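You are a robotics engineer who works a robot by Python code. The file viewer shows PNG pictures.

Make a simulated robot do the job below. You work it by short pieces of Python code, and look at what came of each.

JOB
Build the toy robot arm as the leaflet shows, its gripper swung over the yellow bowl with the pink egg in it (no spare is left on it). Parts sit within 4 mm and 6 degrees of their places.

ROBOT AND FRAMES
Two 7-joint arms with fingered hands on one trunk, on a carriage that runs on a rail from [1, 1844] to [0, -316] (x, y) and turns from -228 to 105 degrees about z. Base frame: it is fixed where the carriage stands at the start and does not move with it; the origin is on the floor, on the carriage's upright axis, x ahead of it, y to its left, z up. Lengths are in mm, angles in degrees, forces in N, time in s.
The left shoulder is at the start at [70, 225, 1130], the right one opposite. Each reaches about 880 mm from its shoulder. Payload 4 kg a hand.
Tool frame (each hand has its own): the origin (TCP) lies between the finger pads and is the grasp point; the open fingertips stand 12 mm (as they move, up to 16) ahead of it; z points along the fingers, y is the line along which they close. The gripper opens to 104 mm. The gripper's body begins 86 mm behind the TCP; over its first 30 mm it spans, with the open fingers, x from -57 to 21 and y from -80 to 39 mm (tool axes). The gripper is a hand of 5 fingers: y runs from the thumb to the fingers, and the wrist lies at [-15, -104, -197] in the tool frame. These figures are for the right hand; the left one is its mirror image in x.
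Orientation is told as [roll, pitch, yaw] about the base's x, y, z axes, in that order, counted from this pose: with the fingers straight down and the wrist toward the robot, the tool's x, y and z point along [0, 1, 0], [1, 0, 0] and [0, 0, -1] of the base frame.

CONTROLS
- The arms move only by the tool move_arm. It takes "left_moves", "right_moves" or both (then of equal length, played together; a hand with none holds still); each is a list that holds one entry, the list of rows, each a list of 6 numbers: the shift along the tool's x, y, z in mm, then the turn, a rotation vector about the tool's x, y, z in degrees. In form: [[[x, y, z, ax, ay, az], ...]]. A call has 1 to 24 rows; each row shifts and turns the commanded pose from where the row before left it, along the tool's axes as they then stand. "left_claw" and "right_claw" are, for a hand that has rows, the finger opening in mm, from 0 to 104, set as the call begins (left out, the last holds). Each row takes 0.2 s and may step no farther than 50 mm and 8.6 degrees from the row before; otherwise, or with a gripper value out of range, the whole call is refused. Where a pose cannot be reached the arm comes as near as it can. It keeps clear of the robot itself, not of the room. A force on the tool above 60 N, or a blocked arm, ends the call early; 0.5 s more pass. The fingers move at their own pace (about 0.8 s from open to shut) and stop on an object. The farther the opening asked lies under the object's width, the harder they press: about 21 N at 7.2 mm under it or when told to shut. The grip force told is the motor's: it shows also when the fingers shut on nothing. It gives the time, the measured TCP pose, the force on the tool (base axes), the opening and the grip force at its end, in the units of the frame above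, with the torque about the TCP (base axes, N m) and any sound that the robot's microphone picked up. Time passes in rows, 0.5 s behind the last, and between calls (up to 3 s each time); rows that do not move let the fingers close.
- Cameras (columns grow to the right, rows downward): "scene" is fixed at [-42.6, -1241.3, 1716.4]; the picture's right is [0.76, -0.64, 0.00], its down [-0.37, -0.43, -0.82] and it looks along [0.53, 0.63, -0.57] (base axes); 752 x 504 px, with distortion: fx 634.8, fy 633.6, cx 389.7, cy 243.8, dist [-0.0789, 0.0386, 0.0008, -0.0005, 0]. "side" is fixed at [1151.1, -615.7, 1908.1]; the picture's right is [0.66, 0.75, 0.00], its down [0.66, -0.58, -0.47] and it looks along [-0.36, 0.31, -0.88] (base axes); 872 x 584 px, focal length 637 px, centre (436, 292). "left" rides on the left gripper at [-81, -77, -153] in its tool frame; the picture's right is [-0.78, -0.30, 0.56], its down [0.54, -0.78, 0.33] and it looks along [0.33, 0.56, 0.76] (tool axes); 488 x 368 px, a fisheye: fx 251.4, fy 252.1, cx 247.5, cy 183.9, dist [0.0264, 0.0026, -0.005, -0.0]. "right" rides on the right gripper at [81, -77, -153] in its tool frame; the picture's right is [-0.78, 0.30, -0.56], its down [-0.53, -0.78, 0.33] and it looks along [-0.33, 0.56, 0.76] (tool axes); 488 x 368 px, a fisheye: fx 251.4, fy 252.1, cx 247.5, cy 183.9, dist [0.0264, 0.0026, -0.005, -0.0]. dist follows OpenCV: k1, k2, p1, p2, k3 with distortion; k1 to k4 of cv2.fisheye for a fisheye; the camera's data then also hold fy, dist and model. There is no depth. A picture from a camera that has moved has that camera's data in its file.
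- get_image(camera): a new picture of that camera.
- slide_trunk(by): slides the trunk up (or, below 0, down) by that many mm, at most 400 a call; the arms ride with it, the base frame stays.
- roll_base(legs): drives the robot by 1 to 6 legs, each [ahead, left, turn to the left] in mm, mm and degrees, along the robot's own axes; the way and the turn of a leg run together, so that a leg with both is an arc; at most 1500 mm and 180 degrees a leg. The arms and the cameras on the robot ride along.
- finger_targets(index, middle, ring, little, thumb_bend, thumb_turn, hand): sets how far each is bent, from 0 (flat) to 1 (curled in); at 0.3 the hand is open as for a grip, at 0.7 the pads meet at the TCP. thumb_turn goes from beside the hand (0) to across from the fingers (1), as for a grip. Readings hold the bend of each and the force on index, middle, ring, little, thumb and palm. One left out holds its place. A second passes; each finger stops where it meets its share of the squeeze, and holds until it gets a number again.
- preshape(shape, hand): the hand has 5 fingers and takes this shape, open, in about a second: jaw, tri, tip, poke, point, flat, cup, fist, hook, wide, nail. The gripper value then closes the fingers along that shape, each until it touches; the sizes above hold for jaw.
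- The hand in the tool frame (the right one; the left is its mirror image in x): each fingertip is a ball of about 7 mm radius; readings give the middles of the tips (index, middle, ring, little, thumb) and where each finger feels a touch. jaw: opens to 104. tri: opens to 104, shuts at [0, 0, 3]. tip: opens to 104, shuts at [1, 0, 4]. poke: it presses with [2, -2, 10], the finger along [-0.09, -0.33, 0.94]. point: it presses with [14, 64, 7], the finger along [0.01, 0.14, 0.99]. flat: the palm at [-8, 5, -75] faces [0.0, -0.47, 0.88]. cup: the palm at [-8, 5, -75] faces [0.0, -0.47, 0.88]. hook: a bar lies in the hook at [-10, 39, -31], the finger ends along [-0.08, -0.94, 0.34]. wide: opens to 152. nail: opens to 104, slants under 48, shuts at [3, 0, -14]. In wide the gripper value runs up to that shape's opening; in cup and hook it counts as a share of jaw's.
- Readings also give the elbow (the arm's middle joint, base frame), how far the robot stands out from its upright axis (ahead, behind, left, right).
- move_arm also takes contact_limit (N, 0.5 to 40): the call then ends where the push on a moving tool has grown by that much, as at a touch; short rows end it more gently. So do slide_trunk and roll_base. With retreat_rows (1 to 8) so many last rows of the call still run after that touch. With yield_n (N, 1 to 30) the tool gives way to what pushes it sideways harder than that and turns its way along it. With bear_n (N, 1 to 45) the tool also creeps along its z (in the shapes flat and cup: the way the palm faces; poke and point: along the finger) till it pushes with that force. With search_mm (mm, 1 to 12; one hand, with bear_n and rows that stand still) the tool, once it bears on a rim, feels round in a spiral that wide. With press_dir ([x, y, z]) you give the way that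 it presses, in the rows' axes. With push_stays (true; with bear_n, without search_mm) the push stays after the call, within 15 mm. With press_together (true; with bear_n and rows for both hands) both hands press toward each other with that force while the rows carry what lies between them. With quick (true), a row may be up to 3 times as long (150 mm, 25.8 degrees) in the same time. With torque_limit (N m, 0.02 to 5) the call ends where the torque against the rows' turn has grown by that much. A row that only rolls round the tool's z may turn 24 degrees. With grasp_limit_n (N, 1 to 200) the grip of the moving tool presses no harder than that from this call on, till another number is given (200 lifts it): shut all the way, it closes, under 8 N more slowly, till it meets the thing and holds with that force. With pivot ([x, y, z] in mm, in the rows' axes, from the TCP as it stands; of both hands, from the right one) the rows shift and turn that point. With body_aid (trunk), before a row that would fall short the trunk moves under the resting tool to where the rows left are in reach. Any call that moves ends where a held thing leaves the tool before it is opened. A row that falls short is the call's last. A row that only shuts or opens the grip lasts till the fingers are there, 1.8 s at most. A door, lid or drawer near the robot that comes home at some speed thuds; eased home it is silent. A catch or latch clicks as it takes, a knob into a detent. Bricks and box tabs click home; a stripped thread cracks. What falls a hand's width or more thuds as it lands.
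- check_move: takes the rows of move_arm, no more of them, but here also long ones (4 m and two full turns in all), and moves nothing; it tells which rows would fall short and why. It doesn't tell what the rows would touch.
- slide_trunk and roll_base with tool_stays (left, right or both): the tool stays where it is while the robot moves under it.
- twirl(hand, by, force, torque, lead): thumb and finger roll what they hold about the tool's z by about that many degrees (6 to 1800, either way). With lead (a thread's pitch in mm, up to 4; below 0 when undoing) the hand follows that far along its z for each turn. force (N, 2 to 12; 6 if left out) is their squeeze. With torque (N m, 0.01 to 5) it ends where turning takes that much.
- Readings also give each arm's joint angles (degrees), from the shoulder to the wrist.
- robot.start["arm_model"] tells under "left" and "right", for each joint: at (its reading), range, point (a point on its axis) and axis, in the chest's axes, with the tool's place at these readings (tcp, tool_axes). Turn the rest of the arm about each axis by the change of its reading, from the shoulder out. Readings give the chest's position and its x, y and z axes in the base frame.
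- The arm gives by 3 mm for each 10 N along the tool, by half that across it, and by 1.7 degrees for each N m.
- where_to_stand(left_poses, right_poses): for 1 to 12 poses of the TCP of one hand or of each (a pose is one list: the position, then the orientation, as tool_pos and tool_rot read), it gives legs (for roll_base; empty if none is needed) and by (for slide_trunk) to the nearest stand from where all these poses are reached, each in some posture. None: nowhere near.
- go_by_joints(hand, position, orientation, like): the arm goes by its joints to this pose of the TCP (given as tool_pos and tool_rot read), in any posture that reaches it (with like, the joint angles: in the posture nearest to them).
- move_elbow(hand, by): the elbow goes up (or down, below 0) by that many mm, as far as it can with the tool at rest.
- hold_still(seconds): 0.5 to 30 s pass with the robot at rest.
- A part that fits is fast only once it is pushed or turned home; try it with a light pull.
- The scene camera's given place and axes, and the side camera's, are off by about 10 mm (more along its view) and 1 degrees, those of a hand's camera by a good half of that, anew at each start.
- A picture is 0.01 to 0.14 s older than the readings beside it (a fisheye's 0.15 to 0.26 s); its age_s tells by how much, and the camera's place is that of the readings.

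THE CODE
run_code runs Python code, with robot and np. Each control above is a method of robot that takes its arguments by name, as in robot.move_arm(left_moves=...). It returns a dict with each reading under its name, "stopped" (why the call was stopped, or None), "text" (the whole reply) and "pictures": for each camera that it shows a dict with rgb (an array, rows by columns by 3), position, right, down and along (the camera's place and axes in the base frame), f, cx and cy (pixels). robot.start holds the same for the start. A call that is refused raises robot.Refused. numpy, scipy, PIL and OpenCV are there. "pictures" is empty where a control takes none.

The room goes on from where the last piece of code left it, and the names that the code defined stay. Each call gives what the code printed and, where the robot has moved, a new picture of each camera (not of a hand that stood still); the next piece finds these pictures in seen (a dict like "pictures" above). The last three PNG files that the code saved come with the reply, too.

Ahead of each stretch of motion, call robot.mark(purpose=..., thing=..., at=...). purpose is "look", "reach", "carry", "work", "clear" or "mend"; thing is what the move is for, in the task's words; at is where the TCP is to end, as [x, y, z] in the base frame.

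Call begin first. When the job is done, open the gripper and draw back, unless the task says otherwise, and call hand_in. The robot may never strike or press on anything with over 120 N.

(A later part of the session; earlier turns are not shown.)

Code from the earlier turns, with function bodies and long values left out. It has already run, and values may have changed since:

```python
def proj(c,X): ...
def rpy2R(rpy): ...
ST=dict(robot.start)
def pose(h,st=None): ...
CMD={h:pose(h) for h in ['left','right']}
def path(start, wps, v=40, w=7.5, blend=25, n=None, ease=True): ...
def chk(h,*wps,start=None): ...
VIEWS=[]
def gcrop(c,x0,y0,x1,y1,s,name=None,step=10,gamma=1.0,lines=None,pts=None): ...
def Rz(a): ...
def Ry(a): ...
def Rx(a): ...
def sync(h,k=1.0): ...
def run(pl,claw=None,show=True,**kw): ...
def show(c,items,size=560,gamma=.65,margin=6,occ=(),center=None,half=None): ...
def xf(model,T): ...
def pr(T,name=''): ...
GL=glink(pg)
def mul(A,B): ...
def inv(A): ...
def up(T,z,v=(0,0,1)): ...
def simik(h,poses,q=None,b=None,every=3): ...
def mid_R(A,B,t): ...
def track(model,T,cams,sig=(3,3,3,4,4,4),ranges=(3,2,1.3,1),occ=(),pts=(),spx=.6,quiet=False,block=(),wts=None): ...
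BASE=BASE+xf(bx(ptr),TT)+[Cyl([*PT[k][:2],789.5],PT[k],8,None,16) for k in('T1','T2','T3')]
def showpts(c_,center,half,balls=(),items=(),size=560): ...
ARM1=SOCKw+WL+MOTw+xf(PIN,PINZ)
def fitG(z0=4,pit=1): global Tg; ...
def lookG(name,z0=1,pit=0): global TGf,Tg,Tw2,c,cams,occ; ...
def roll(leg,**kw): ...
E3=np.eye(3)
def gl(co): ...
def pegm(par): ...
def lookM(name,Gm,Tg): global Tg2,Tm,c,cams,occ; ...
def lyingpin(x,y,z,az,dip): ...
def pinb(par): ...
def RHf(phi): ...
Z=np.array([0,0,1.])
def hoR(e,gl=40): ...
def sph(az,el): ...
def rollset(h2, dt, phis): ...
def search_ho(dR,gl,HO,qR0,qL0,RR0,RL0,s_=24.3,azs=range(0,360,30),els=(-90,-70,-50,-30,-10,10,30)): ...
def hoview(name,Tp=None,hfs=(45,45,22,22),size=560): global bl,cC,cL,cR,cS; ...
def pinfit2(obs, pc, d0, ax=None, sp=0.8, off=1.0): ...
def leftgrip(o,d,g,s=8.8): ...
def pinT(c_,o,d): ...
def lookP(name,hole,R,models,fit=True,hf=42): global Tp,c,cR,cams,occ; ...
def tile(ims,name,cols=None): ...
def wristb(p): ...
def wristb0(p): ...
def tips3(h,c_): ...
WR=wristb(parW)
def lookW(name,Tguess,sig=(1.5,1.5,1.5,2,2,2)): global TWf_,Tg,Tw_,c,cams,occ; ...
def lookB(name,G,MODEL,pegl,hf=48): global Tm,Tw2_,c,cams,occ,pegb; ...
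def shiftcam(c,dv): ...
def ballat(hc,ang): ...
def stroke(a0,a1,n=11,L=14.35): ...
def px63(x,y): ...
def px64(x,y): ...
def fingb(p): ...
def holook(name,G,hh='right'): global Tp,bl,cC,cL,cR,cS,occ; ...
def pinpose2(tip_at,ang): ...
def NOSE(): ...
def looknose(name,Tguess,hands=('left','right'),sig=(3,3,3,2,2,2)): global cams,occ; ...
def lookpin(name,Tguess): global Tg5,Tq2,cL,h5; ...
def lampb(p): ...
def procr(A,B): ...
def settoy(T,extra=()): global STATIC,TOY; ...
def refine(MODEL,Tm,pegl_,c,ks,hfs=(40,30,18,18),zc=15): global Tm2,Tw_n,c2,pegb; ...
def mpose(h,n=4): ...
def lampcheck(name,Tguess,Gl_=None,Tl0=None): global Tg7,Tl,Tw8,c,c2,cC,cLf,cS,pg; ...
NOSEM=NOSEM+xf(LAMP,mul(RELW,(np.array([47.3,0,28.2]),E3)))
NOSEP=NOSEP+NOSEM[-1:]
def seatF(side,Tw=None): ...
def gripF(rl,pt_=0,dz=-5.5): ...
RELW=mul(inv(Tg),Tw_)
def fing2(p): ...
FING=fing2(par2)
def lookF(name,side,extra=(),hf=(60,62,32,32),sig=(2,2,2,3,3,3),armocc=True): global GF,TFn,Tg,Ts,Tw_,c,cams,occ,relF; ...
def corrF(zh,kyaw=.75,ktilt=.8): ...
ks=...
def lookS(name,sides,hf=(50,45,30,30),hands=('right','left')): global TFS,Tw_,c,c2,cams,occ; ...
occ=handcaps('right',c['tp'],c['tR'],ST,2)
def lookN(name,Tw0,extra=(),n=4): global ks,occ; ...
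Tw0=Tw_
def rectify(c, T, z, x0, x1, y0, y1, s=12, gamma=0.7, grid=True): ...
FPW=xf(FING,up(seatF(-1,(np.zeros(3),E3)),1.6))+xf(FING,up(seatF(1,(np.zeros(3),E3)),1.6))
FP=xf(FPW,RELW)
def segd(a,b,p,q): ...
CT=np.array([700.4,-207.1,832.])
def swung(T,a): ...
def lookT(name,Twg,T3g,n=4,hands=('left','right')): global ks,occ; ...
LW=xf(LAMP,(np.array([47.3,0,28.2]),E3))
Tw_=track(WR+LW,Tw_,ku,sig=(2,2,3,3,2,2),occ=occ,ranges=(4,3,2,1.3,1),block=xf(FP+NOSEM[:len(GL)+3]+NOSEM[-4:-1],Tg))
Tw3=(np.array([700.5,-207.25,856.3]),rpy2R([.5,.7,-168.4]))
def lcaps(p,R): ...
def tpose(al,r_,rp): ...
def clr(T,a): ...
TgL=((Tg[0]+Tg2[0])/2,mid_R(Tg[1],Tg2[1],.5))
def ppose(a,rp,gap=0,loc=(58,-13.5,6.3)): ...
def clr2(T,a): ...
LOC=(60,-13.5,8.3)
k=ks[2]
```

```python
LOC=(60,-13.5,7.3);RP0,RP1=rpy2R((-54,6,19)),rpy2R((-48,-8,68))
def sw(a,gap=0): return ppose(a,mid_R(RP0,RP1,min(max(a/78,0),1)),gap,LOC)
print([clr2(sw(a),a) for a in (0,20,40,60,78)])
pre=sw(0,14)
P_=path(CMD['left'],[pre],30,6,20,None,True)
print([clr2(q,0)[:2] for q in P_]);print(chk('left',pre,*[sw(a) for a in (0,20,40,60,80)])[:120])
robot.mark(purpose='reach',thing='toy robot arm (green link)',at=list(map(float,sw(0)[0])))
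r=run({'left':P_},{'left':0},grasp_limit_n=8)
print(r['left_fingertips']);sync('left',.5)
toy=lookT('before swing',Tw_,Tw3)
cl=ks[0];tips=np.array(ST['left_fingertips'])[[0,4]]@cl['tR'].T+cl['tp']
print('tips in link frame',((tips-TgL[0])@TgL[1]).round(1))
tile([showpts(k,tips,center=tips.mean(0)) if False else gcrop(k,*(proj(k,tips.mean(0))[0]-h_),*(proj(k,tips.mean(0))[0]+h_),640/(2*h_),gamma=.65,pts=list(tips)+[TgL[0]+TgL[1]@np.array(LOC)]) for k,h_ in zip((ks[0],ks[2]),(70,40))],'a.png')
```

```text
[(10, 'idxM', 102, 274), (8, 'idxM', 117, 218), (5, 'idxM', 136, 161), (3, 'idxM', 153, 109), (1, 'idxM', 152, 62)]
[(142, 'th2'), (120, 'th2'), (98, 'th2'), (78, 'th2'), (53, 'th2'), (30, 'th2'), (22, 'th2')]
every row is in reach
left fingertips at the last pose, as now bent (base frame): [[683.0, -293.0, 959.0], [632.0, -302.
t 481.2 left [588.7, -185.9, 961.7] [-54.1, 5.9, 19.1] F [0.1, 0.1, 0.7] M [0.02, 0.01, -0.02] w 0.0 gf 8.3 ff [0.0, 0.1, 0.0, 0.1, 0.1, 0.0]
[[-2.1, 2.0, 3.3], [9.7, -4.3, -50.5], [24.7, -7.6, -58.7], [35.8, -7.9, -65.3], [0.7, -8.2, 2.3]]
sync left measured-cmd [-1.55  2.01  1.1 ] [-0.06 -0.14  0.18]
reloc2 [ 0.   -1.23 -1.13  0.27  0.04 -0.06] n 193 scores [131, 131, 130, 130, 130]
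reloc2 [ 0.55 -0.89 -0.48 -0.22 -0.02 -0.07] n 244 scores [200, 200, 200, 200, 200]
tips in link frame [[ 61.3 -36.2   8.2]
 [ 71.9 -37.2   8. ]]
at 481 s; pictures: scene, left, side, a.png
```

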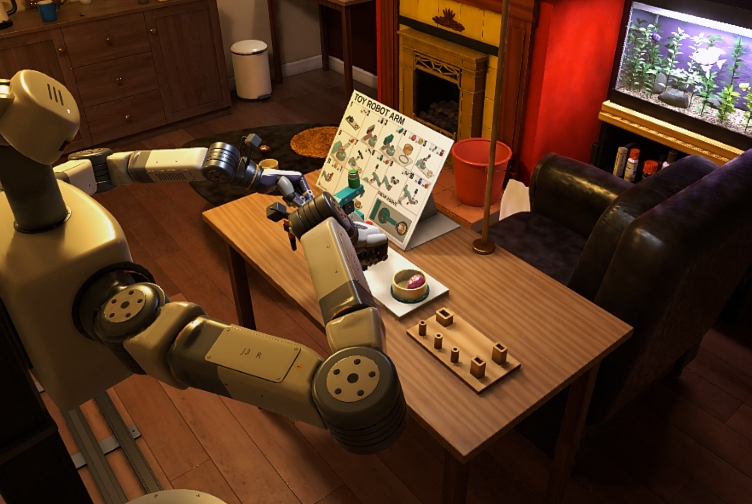

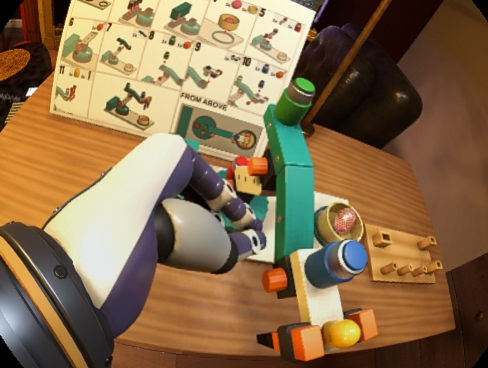

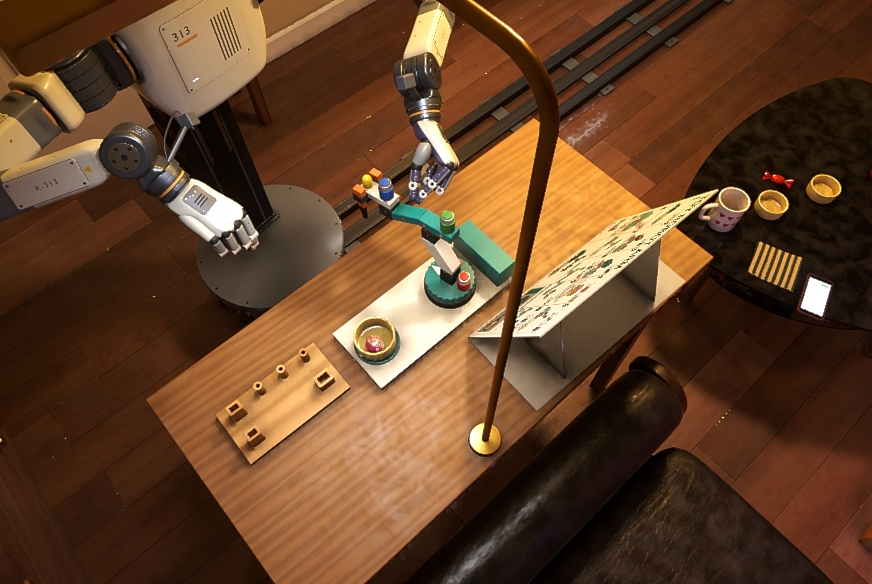

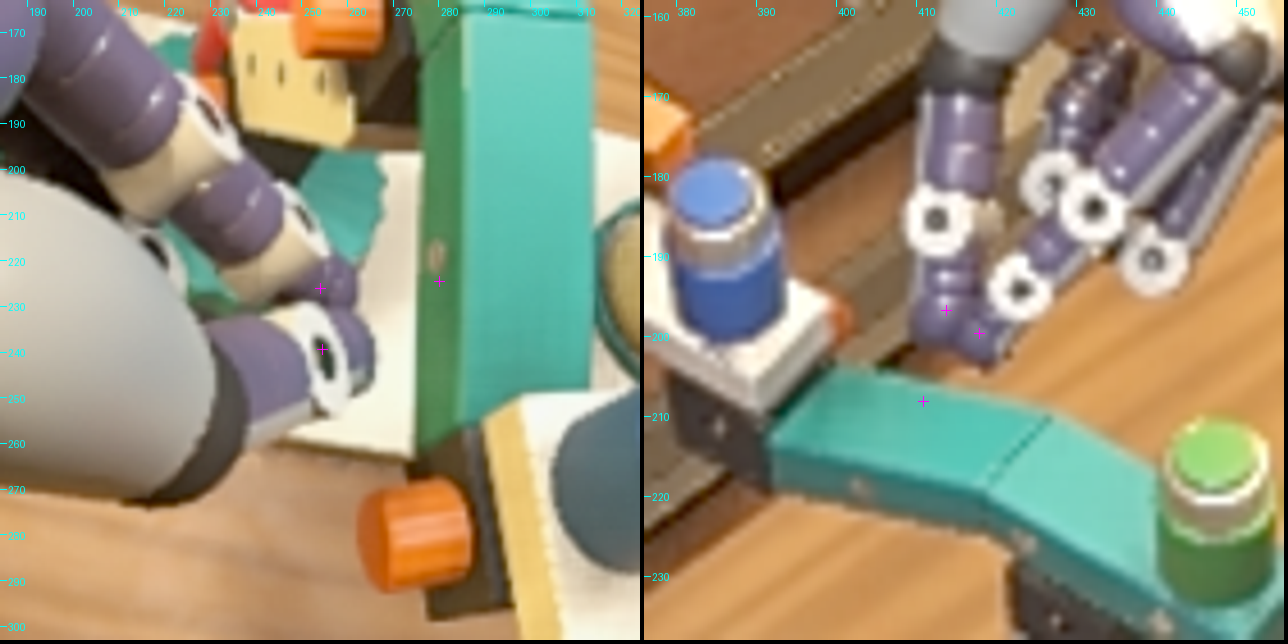

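```python
LOC=(56,-13.5,5.3)
robot.mark(purpose='work',thing='toy robot arm (swing over the yellow bowl)',at=list(map(float,sw(78)[0])))
L=[sw(0,g) for g in (9,4.5,1)]+[sw(a) for a in (1.5,4,7,10.5,14.5,19,24,29,34,39,44,49,54,58.5,62.5,66,68.5,70.5,72)]
r=run({'left':L},contact_limit=4.5)
print(r.get('heard'))
def lookW(name,a,hands=('left','right'),hf=(75,70,45,45)):
    global Twn,TFn2,Tttn,Tgn,Twh
    Twg=swung(Tw0,a);T3=swung(Tw3,a);Tgg=swung(TgL,a)
    lookT(name,Twg,T3,hands=hands)
    Twn=track(WR+LW+FPW,Twg,ks,sig=(5,4,2,3,2,3),occ=occ,ranges=(6,4,3,2,1.3,1,1),block=xf(NOSEM[:len(GL)+3]+NOSEM[-4:-1],Tgg));pr(Twn)
    g=Twn[0]+Twn[1]@[47.1,0,0];print('gripper at',g.round(1),'azimuth',np.degrees(np.arctan2(g[1]-CT[1],g[0]-CT[0])).round(2))
    tile([show(k,[(WR+FPW,Twn)],center=g,half=h_,size=640,gamma=.6) for k,h_ in zip(ks,hf[-len(ks):])],'a.png',2)
Tw0=Tw_
lookW('swung 72',71)
```

```text
t 487.9 left [658.7, -301.5, 956.2] [-47.9, -6.4, 63.9] F [0.2, 1.9, -3.5] M [0.01, 0.07, 0.02] w 0.0 gf 7.8 ff [0.1, 0.0, 0.1, 0.0, 0.0, 0.1]
None
reloc2 [ 0.43 -0.55 -0.42  0.04 -0.01 -0.06] n 389 scores [47, 47, 46, 46, 46]
reloc2 [ 0.48 -0.77 -0.64 -0.16  0.   -0.07] n 218 scores [178, 178, 178, 178, 178]
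track [ 0.5  -0.63  1.15  0.34  3.01 -1.41] +- [0.09 0.05 0.09 0.08 0.11 0.09] n/med [(341, 0.46), (291, 0.32), (311, 0.25), (254, 0.28)]
 [ 680.6  -347.93  947.96] [ -1.69   2.53 -98.94]
gripper at [ 673.3 -394.4  945.9] azimuth -98.24
at 498 s; pictures: scene, left, side, a.png
```

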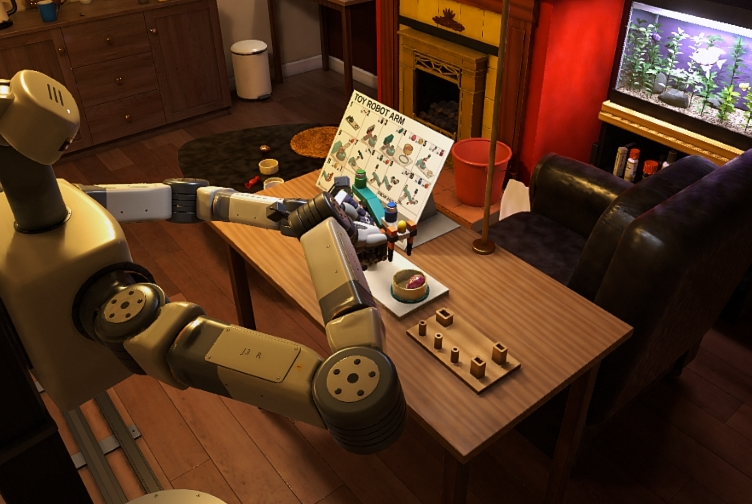

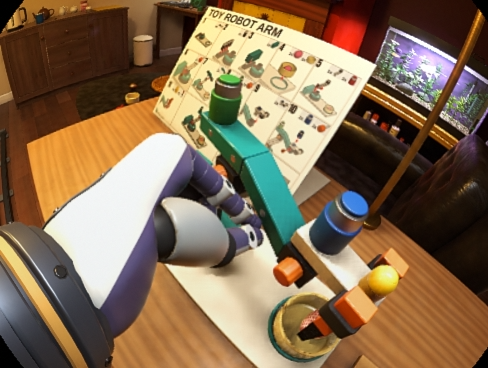

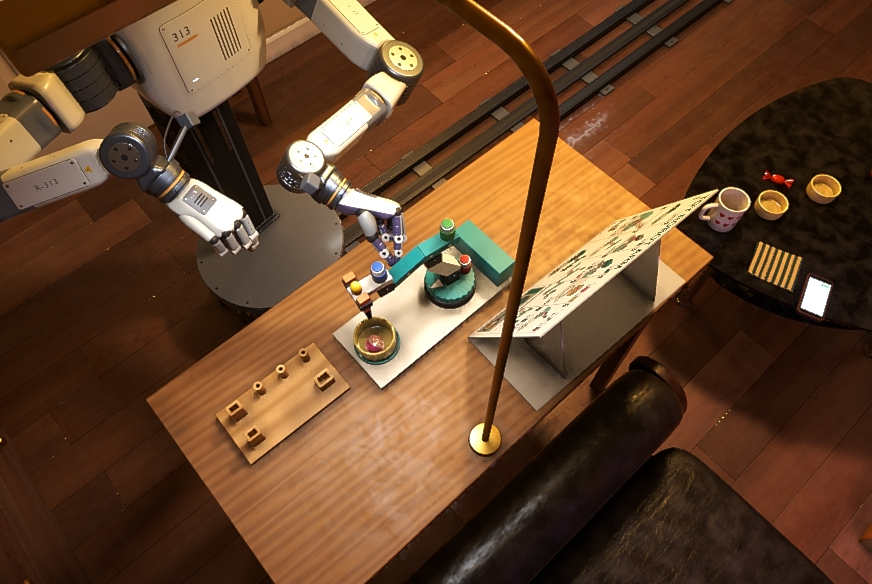

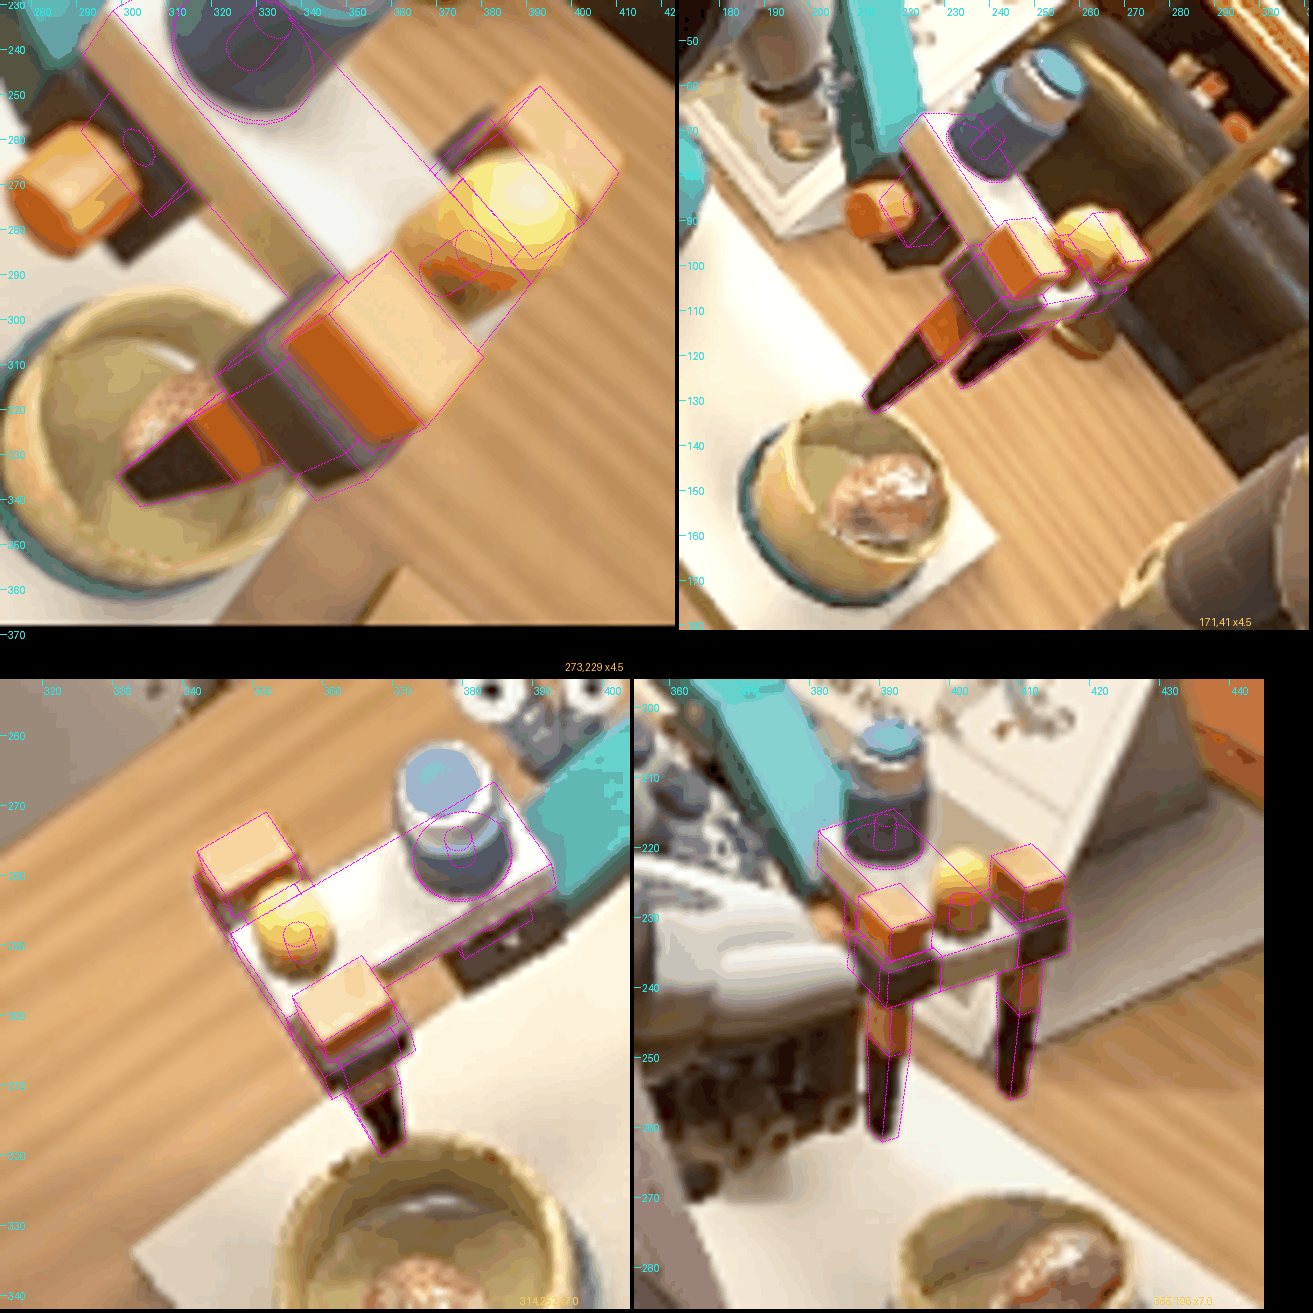

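```python
g_=robot.get_image(camera='left');print({k:g_[k] for k in g_ if k in('time','left_ft_force','left_tool_pos','left_moment','left_touch','left_finger forces')})
a=70
T3g=swung(Tw3,a);Tgg=swung(TgL,a)
Tgn=track(GL,mul(Twn,inv(RELW)),ks,sig=(2,2,2,3,2,2),occ=occ,block=xf(WR+FPW+LW,Twn)+xf(NOSEM[len(GL):len(GL)+3]+NOSEM[-4:],Tgg)+xf(ARM1,T3g));pr(Tgn)
Tttn=track(ARM1[:5]+ARM1[16:19],T3g,ks[1:3],sig=(.5,.5,.5,.3,.3,4),occ=occ,block=xf(NOSEP+FP,Tgn)+xf(ARM1[6:16]+ARM1[19:],T3g));pr(Tttn)
# bowl rim: ring of points against the pictures
th=np.linspace(0,2*np.pi,73)
def ringpts(c_,r_,z): return np.c_[c_[0]+r_*np.cos(th),c_[1]+r_*np.sin(th),np.full(73,z)]
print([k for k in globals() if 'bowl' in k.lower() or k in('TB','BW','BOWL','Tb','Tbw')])
tile([gcrop(k,*(proj(k,np.array([698,-395.6,815]))[0]-h_),*(proj(k,np.array([698,-395.6,815]))[0]+h_),600/(2*h_),gamma=.7,lines=[ringpts((698,-395.6),37.8,831.8),(ringpts((698,-395.6),37.8,796),(0,0,255))]) for k,h_ in zip(ks[1:],(34,34,30))],'a.png')
tile([show(k,[(ARM1[:5]+ARM1[16:19],Tttn,(0,0,255))],center=CT+[0,-10,20],half=h_,size=640,gamma=.6) for k,h_ in zip(ks[1:3],(45,36))],'b.png')
```

```text
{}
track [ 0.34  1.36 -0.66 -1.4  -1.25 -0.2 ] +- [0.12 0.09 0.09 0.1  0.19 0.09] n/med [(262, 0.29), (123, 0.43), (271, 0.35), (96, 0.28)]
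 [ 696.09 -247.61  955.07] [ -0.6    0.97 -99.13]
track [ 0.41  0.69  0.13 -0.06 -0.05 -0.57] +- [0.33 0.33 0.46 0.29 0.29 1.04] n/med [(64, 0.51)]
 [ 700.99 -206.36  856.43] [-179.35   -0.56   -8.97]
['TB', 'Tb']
at 500 s; pictures: a.png, b.png
```

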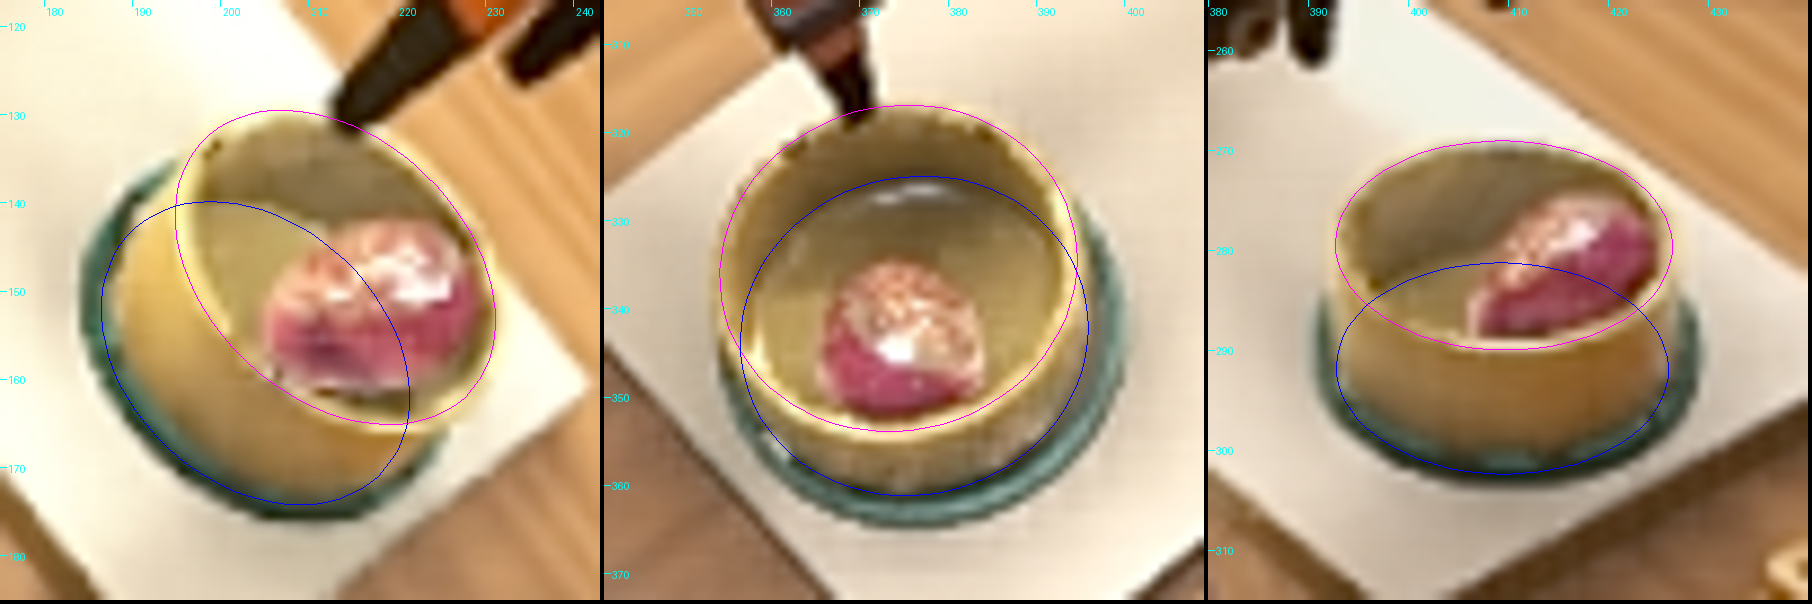

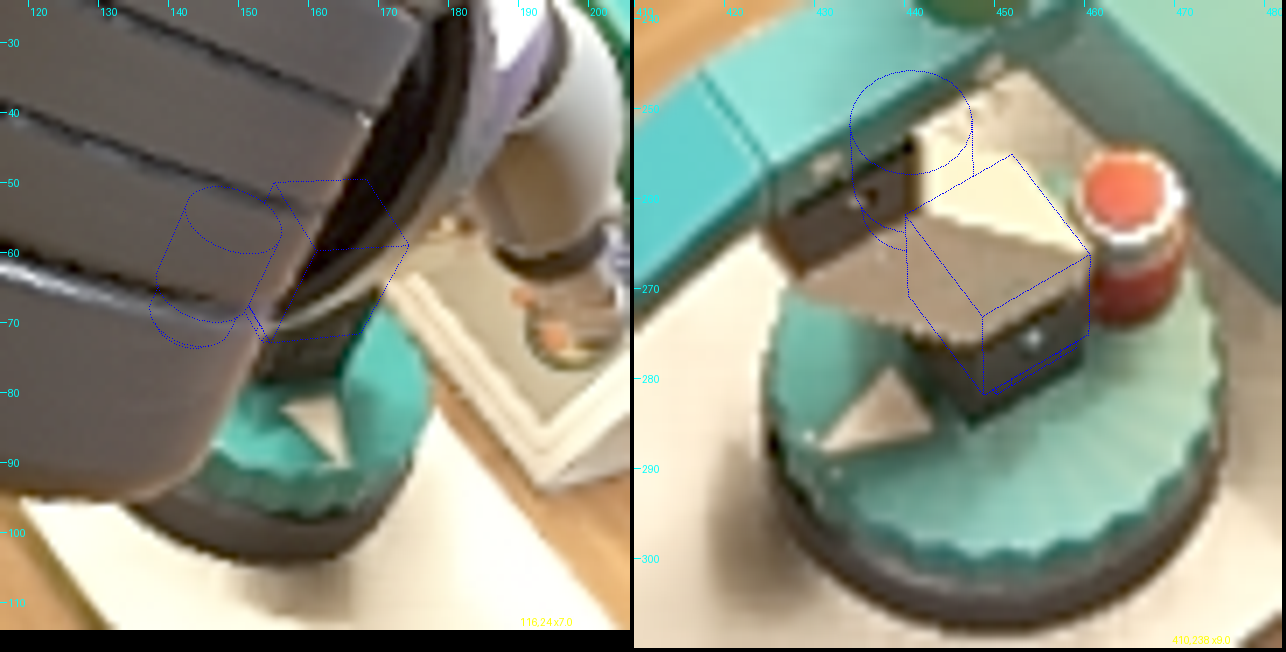

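```python
Tw3=(np.array([700.5,-207.25,856.3]),Rz(-168.4)@Ry(.7)@Rx(.5));pr(Tw3)
T3g=swung(Tw3,69)
Tttn=track(ARM1[:5]+ARM1[16:19],T3g,ks[1:3],sig=(.5,.5,.5,.3,.3,4),occ=occ,block=xf(NOSEP+FP,Tgn)+xf(ARM1[6:16]+ARM1[19:],T3g));pr(Tttn)
Twh=track(ARM1[6:16],T3g,ks[:3],sig=(1,1,1,3,2,3),occ=occ,block=xf(NOSEP+FP,Tgn)+xf(ARM1[:6]+ARM1[16:],T3g));pr(Twh)
print(BASE[0].V.round(1))
tile([show(ks[2],[(ARM1[:5]+ARM1[16:19],Tttn,(0,0,255)),(ARM1[6:16],Twh,(0,255,0))],center=CT+[0,-10,20],half=36,size=720,gamma=.6),rectify(ks[2],(CT*[1,1,0],E3),832,-55,55,-55,55,s=6)],'b.png')
print(chk('left',*[sw(a) for a in (76,80,82)])[:60])
```

```text
[ 700.5  -207.25  856.3 ] [   0.5    0.7 -168.4]
track [-0.24  0.2   0.2  -0.08 -0.08 -0.5 ] +- [0.3  0.25 0.45 0.29 0.28 0.6 ] n/med [(135, 0.32)]
 [ 700.34 -206.86  856.5 ] [  0.59   0.63 -99.9 ]
track [ 1.08  0.31 -0.28  1.57  0.82 -0.71] +- [0.52 0.51 0.88 0.31 0.5  0.72] n/med [(111, 0.21)]
 [ 701.66 -206.75  856.02] [  -0.58    2.11 -100.14]
[[ 625.5 -446.7  782.5]
 [ 625.4 -446.7  795.2]
 [ 626.1  -86.4  781.7]
 [ 626.1  -86.3  794.4]
 [ 775.5 -446.9  782.8]
 [ 775.5 -446.9  795.5]
 [ 776.1  -86.6  782. ]
 [ 776.1  -86.6  794.7]]
every row is in reach
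left fingertips at the last pose, as n
at 502 s; pictures: scene, side, b.png
```

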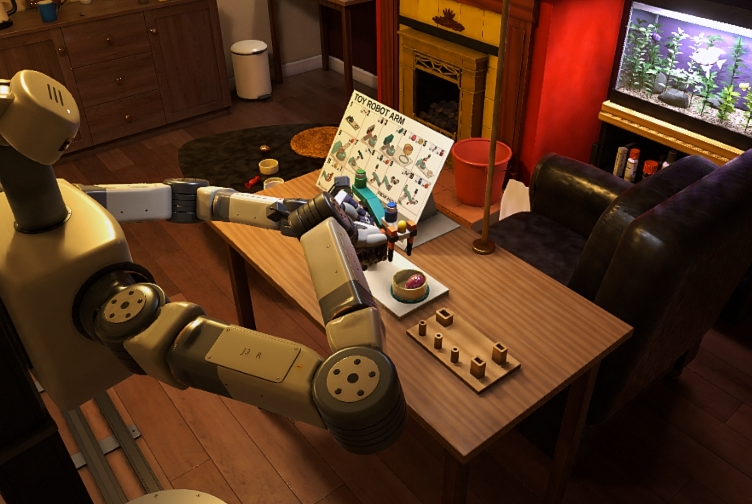

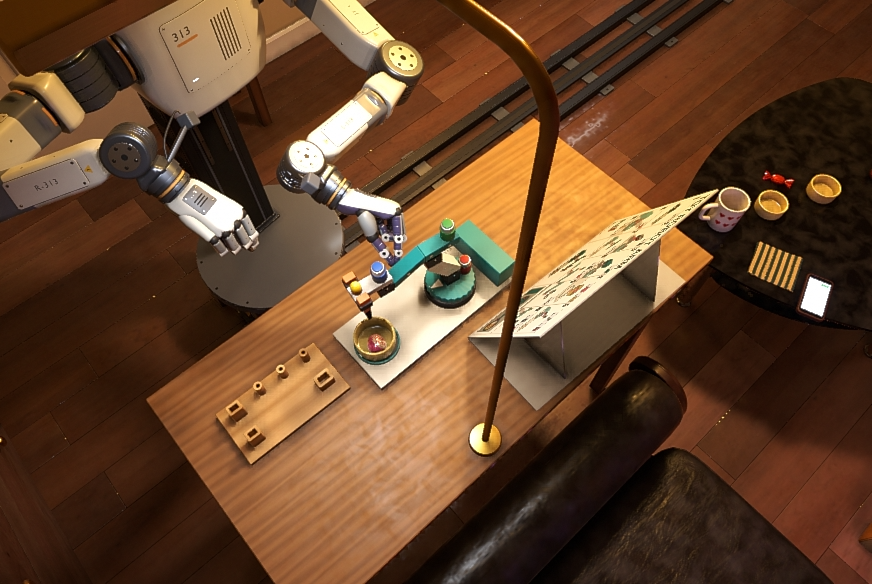

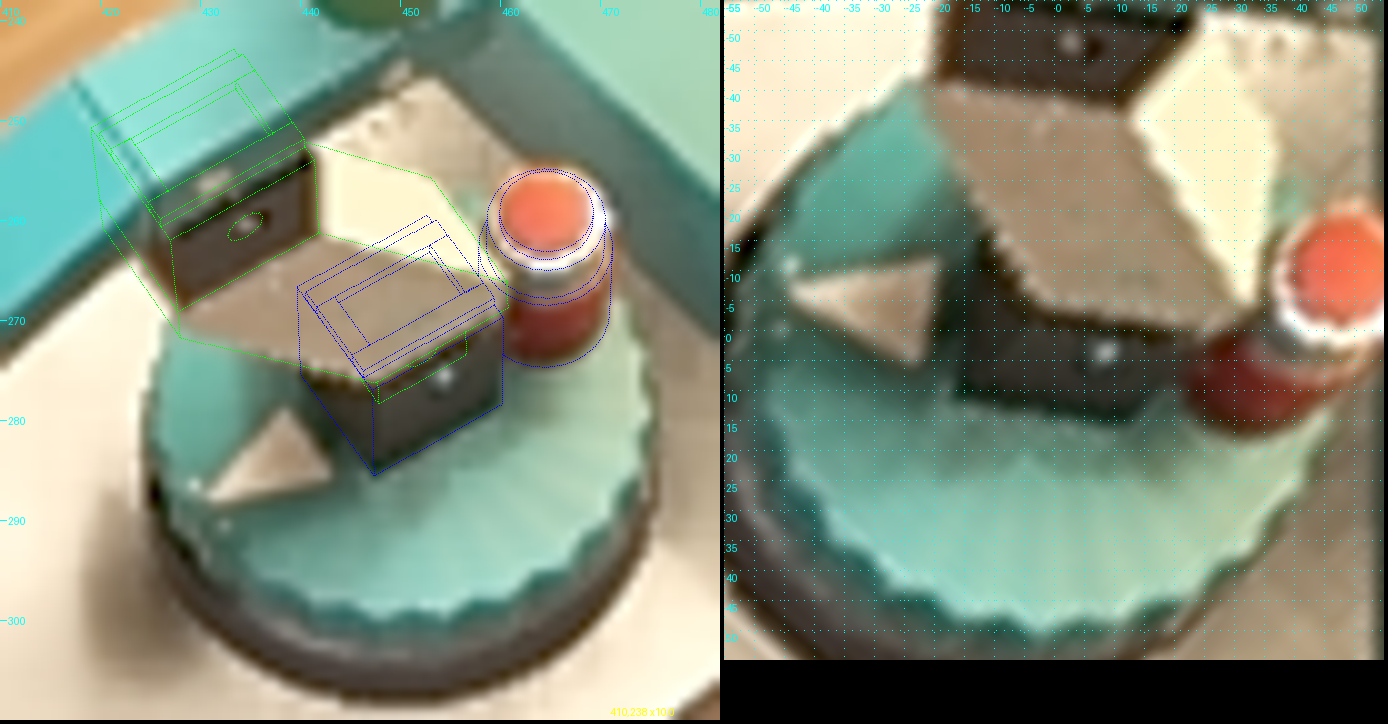

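```python
L=[up(sw(a),-dz) for a,dz in ((73.5,.3),(75.8,.6),(78,.9),(79.7,1.),(80.7,1.))]
r=run({'left':L},contact_limit=4.5)
print(r.get('heard'))
_lt=lookT
def lookT(name,Twg,T3g,n=2,hands=('left','right')): return _lt(name,Twg,T3g,n,hands)
lookW('swung 80',79.5,hands=('right',),hf=(70,45,45))
```

```text
t 505.9 left [673.5, -307.0, 954.7] [-48.0, -7.7, 67.9] F [-0.6, 0.6, -0.5] M [-0.01, 0.01, 0.02] w 0.0 gf 7.7 ff [0.0, 0.0, 0.0, 0.1, 0.1, 0.0]
None
reloc2 [ 0.67 -0.92 -0.69 -0.18 -0.01 -0.12] n 197 scores [153, 153, 153, 153, 153]
track [-0.23 -0.69  1.04  0.21  2.68 -1.82] +- [0.16 0.07 0.13 0.12 0.18 0.15] n/med [(261, 0.31), (297, 0.25), (249, 0.26)]
 [ 700.82 -349.46  947.85] [ -1.34   2.85 -90.84]
gripper at [ 700.1 -396.5  945.5] azimuth -90.08
at 512 s; pictures: scene, left, side, a.png
```

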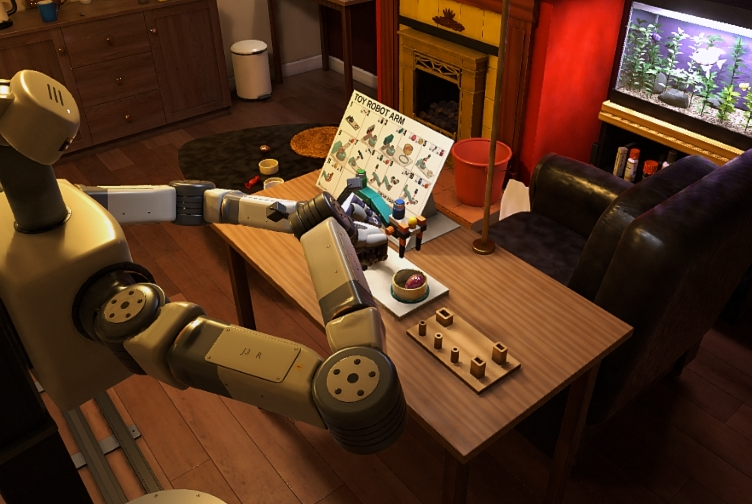

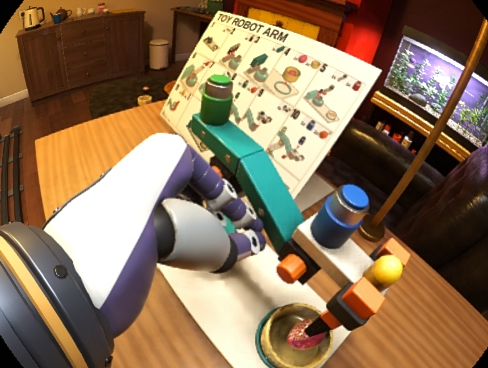

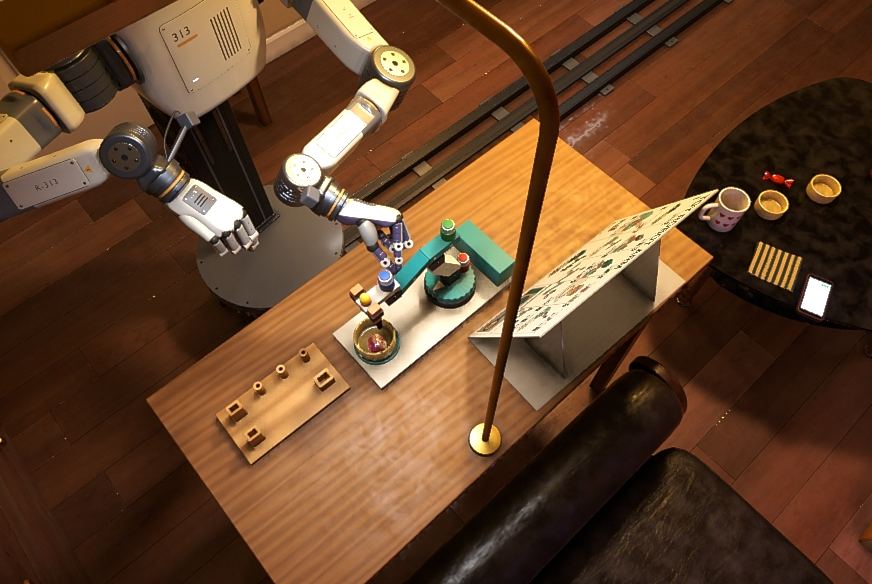

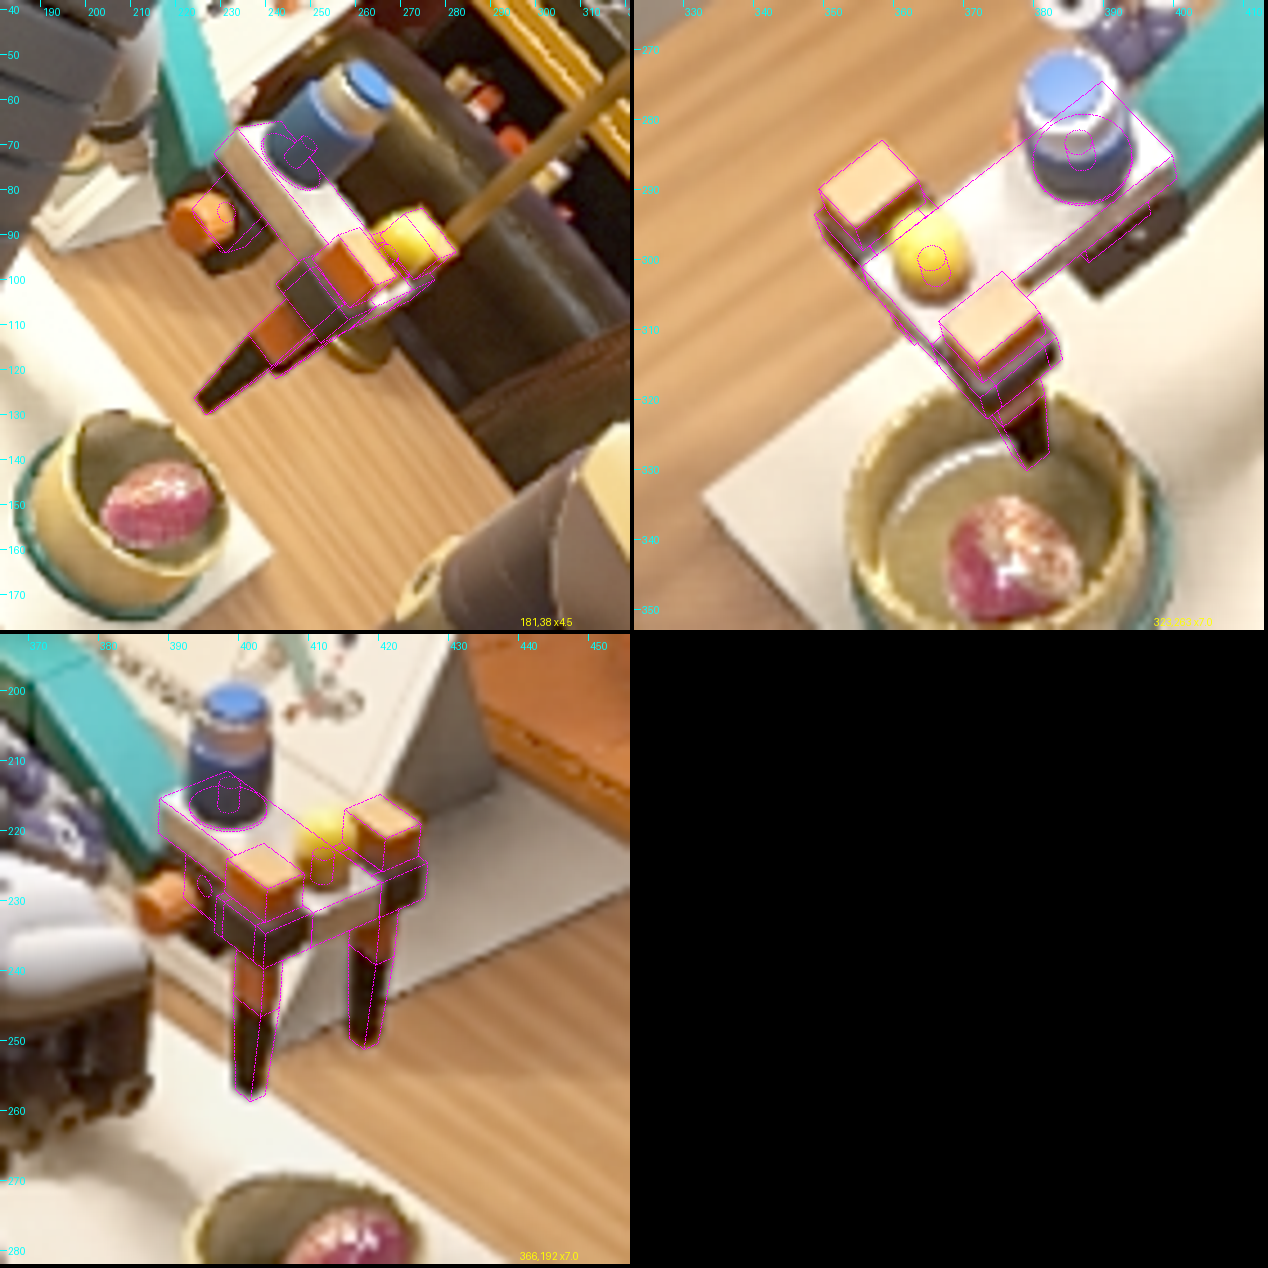

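```python
p_,R_=CMD['left'];n_=swung(TgL,79)[1][:,1]
PARKL=(np.array([545,-205,1010.]),rpy2R([-48,0,35]))
b1=(p_-n_*22+Z*2,R_)
P_=path(b1,[(p_-n_*55+[0,18,14],mid_R(R_,PARKL[1],.25)),PARKL],30,6,20,None,True)
simik('left',P_,every=3);print([clr2(q,79) for q in P_])
robot.mark(purpose='clear',thing='toy robot arm',at=list(map(float,PARKL[0])))
r=run({'left':[(p_-n_*4,R_),(p_-n_*12+Z*.5,R_),b1]},show=False)
r=run({'left':P_},{'left':45})
sync('left')
```

```text
[ 640. -300.  962.] [  53.   -2.  -59.   93.  -16. -102.  121.] e 0 elbow [320. -79. 935.] wrist [ 448. -341. 1069.]
[ 585. -250.  988.] [ 44.   9. -45. 116.  -4. -97. 102.] e 0 elbow [278. -16. 895.] wrist [ 395. -229. 1104.]
[ 545. -205. 1010.] [ 43.  22. -36. 127.  20. -92.  96.] e 0 elbow [254.  62. 908.] wrist [ 370. -137. 1131.]
[(31, 'idxM', 155, 87), (43, 'idxM', 162, 102), (58, 'idxM', 161, 127), (77, 'idxM', 163, 155), (95, 'idxM', 169, 175), (111, 'idxM', 179, 199), (118, 'idxM', 183, 209)]
t 515.8 left [544.5, -205.3, 1009.1] [-48.1, -0.1, 35.0] F [-0.6, 0.0, 0.6] M [0.0, 0.04, 0.0] w 42.9 gf 0.1 ff [0.0, 0.1, 0.1, 0.0, 0.1, 0.0]
sync left measured-cmd [ 0.05  0.11 -0.46] [-0.02 -0.14 -0.09]
at 516 s; pictures: scene, left, side
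```

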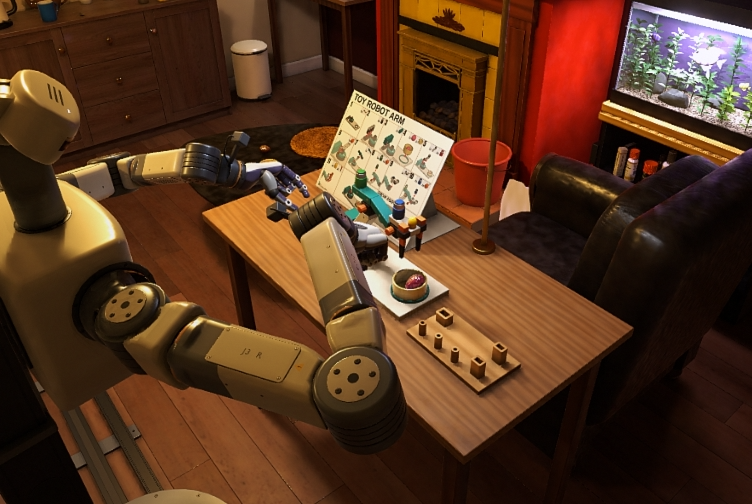

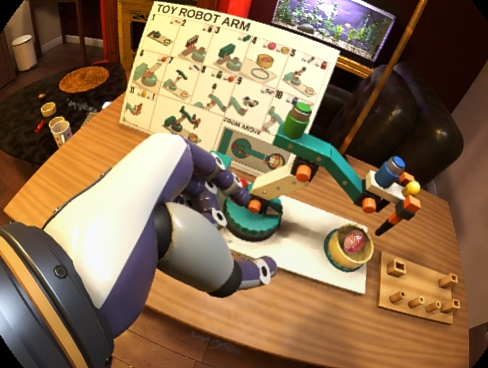

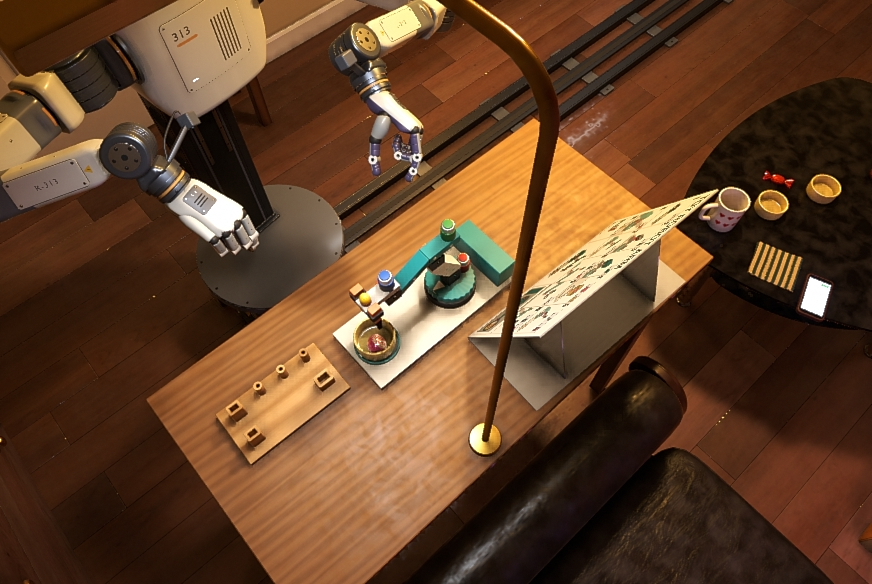

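```python
lookW('final',79,hf=(50,60,40,40))
Tgg=mul(Twn,inv(RELW));T3g=swung(Tw3,77.5)
Tgn=track(GL,Tgg,ks,sig=(2,2,2,3,2,2),occ=occ,block=xf(WR+FPW+LW,Twn)+xf(NOSEM[len(GL):len(GL)+3]+NOSEM[-4:],Tgg)+xf(ARM1,T3g));pr(Tgn)
Tttn=track(ARM1[:5]+ARM1[16:19],T3g,ks[:3],sig=(.5,.5,.5,.3,.3,4),occ=occ,block=xf(NOSEP+FP,Tgn)+xf(ARM1[6:16]+ARM1[19:],T3g));pr(Tttn)
Twh=track(ARM1[6:16],T3g,ks[:3],sig=(1,1,1,3,2,3),occ=occ,block=xf(NOSEP+FP,Tgn)+xf(ARM1[:6]+ARM1[16:],T3g));pr(Twh)
PINM=ARM1[19:20]
print('rel: white/turntable');pr(mul(inv(Tttn),Twh));print('green/white');pr(mul(inv(Twh),Tgn));print('wrist/green');pr(mul(inv(Tgn),Twn))
pins=[]
for nm,T_ in (('pin1',Tttn),('pin2',mul(Twh,(np.array([40,0,100.]),E3))),('pin3',mul(Tgn,(np.array([100,0,-4.]),E3)))):
    Tp=track(PINM,T_,ks,sig=(.7,3,.7,1,.1,1),occ=occ,block=xf(ARM1[:19],Twh)+xf(GL,Tgn)+xf(WR+FPW,Twn),quiet=True,ranges=(3,2,1.3,1,1));pins.append(Tp);print(nm,mul(inv(T_),Tp)[0].round(1))
for s in (-1,1):
    T_=seatF(s,Twn);Tq=track(FING,up(T_,1.6),ks,sig=(1.5,1.5,2,3,3,3),occ=occ,block=xf(WR+LW,Twn)+xf(NOSEM[-4:],Tgn)+xf(FING,up(seatF(-s,Twn),1.6)),quiet=True,ranges=(3,2,1.3,1,1));print('finger',s);pr(mul(inv(T_),Tq))
k=ks[0];gcrop(k,205,90,435,280,6,gamma=.8,step=0).save('b.png')
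gcrop(ks[0],115,0,345,200,6,gamma=1.3,step=0).save('c.png')
```

```text
reloc2 [ 0.24 -1.42 -1.19  0.24  0.02  0.13] n 303 scores [233, 232, 232, 232, 232]
reloc2 [ 0.31 -0.76  0.37 -0.18  0.02  0.02] n 320 scores [254, 254, 254, 254, 254]
track [ 0.5  -0.65  0.66  0.24  2.58 -1.08] +- [0.13 0.06 0.1  0.11 0.14 0.13] n/med [(258, 0.32), (257, 0.29), (307, 0.24), (249, 0.25)]
 [ 700.31 -349.42  947.47] [ -1.24   2.87 -90.59]
gripper at [ 699.8 -396.5  945.1] azimuth -90.17
track [ 1.6   0.25 -0.64 -0.35 -1.23 -0.72] +- [0.16 0.09 0.09 0.09 0.28 0.12] n/med [(218, 0.29), (209, 0.31), (228, 0.3), (156, 0.21)]
 [ 702.5  -249.09  955.18] [ -0.37   2.16 -91.29]
track [-0.21  0.27  0.49 -0.   -0.14 -0.73] +- [0.21 0.17 0.21 0.26 0.27 0.44] n/med [(19, 0.32), (109, 0.39), (128, 0.36)]
 [ 700.36 -206.77  856.79] [  0.64   0.7  -91.63]
track [ 0.38 -0.06 -0.5   0.62  1.36  0.37] +- [0.27 0.22 0.16 0.16 0.26 0.41] n/med [(123, 0.22), (108, 0.28), (99, 0.15)]
 [ 700.95 -207.09  855.8 ] [ -0.87   1.31 -90.55]
rel: white/turntable
 [ 0.32  0.59 -1.  ] [-1.52  0.62  1.07]
green/white
 [ 39.71   0.44 100.34] [ 0.51  0.86 -0.72]
wrist/green
 [100.57   0.09  -3.93] [-0.9  0.7  0.7]
pin1 [ 0.2 -1.5 -0.6]
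pin2 [-0.4 -1.3 -0.3]
pin3 [ 0.8 -1.  -0.6]
finger -1
 [-0.29 -0.19  2.02] [0.1  0.15 1.63]
finger 1
 [ 0.23 -0.28  1.8 ] [0.46 0.1  0.42]
at 516 s; pictures: a.png, b.png, c.png
```

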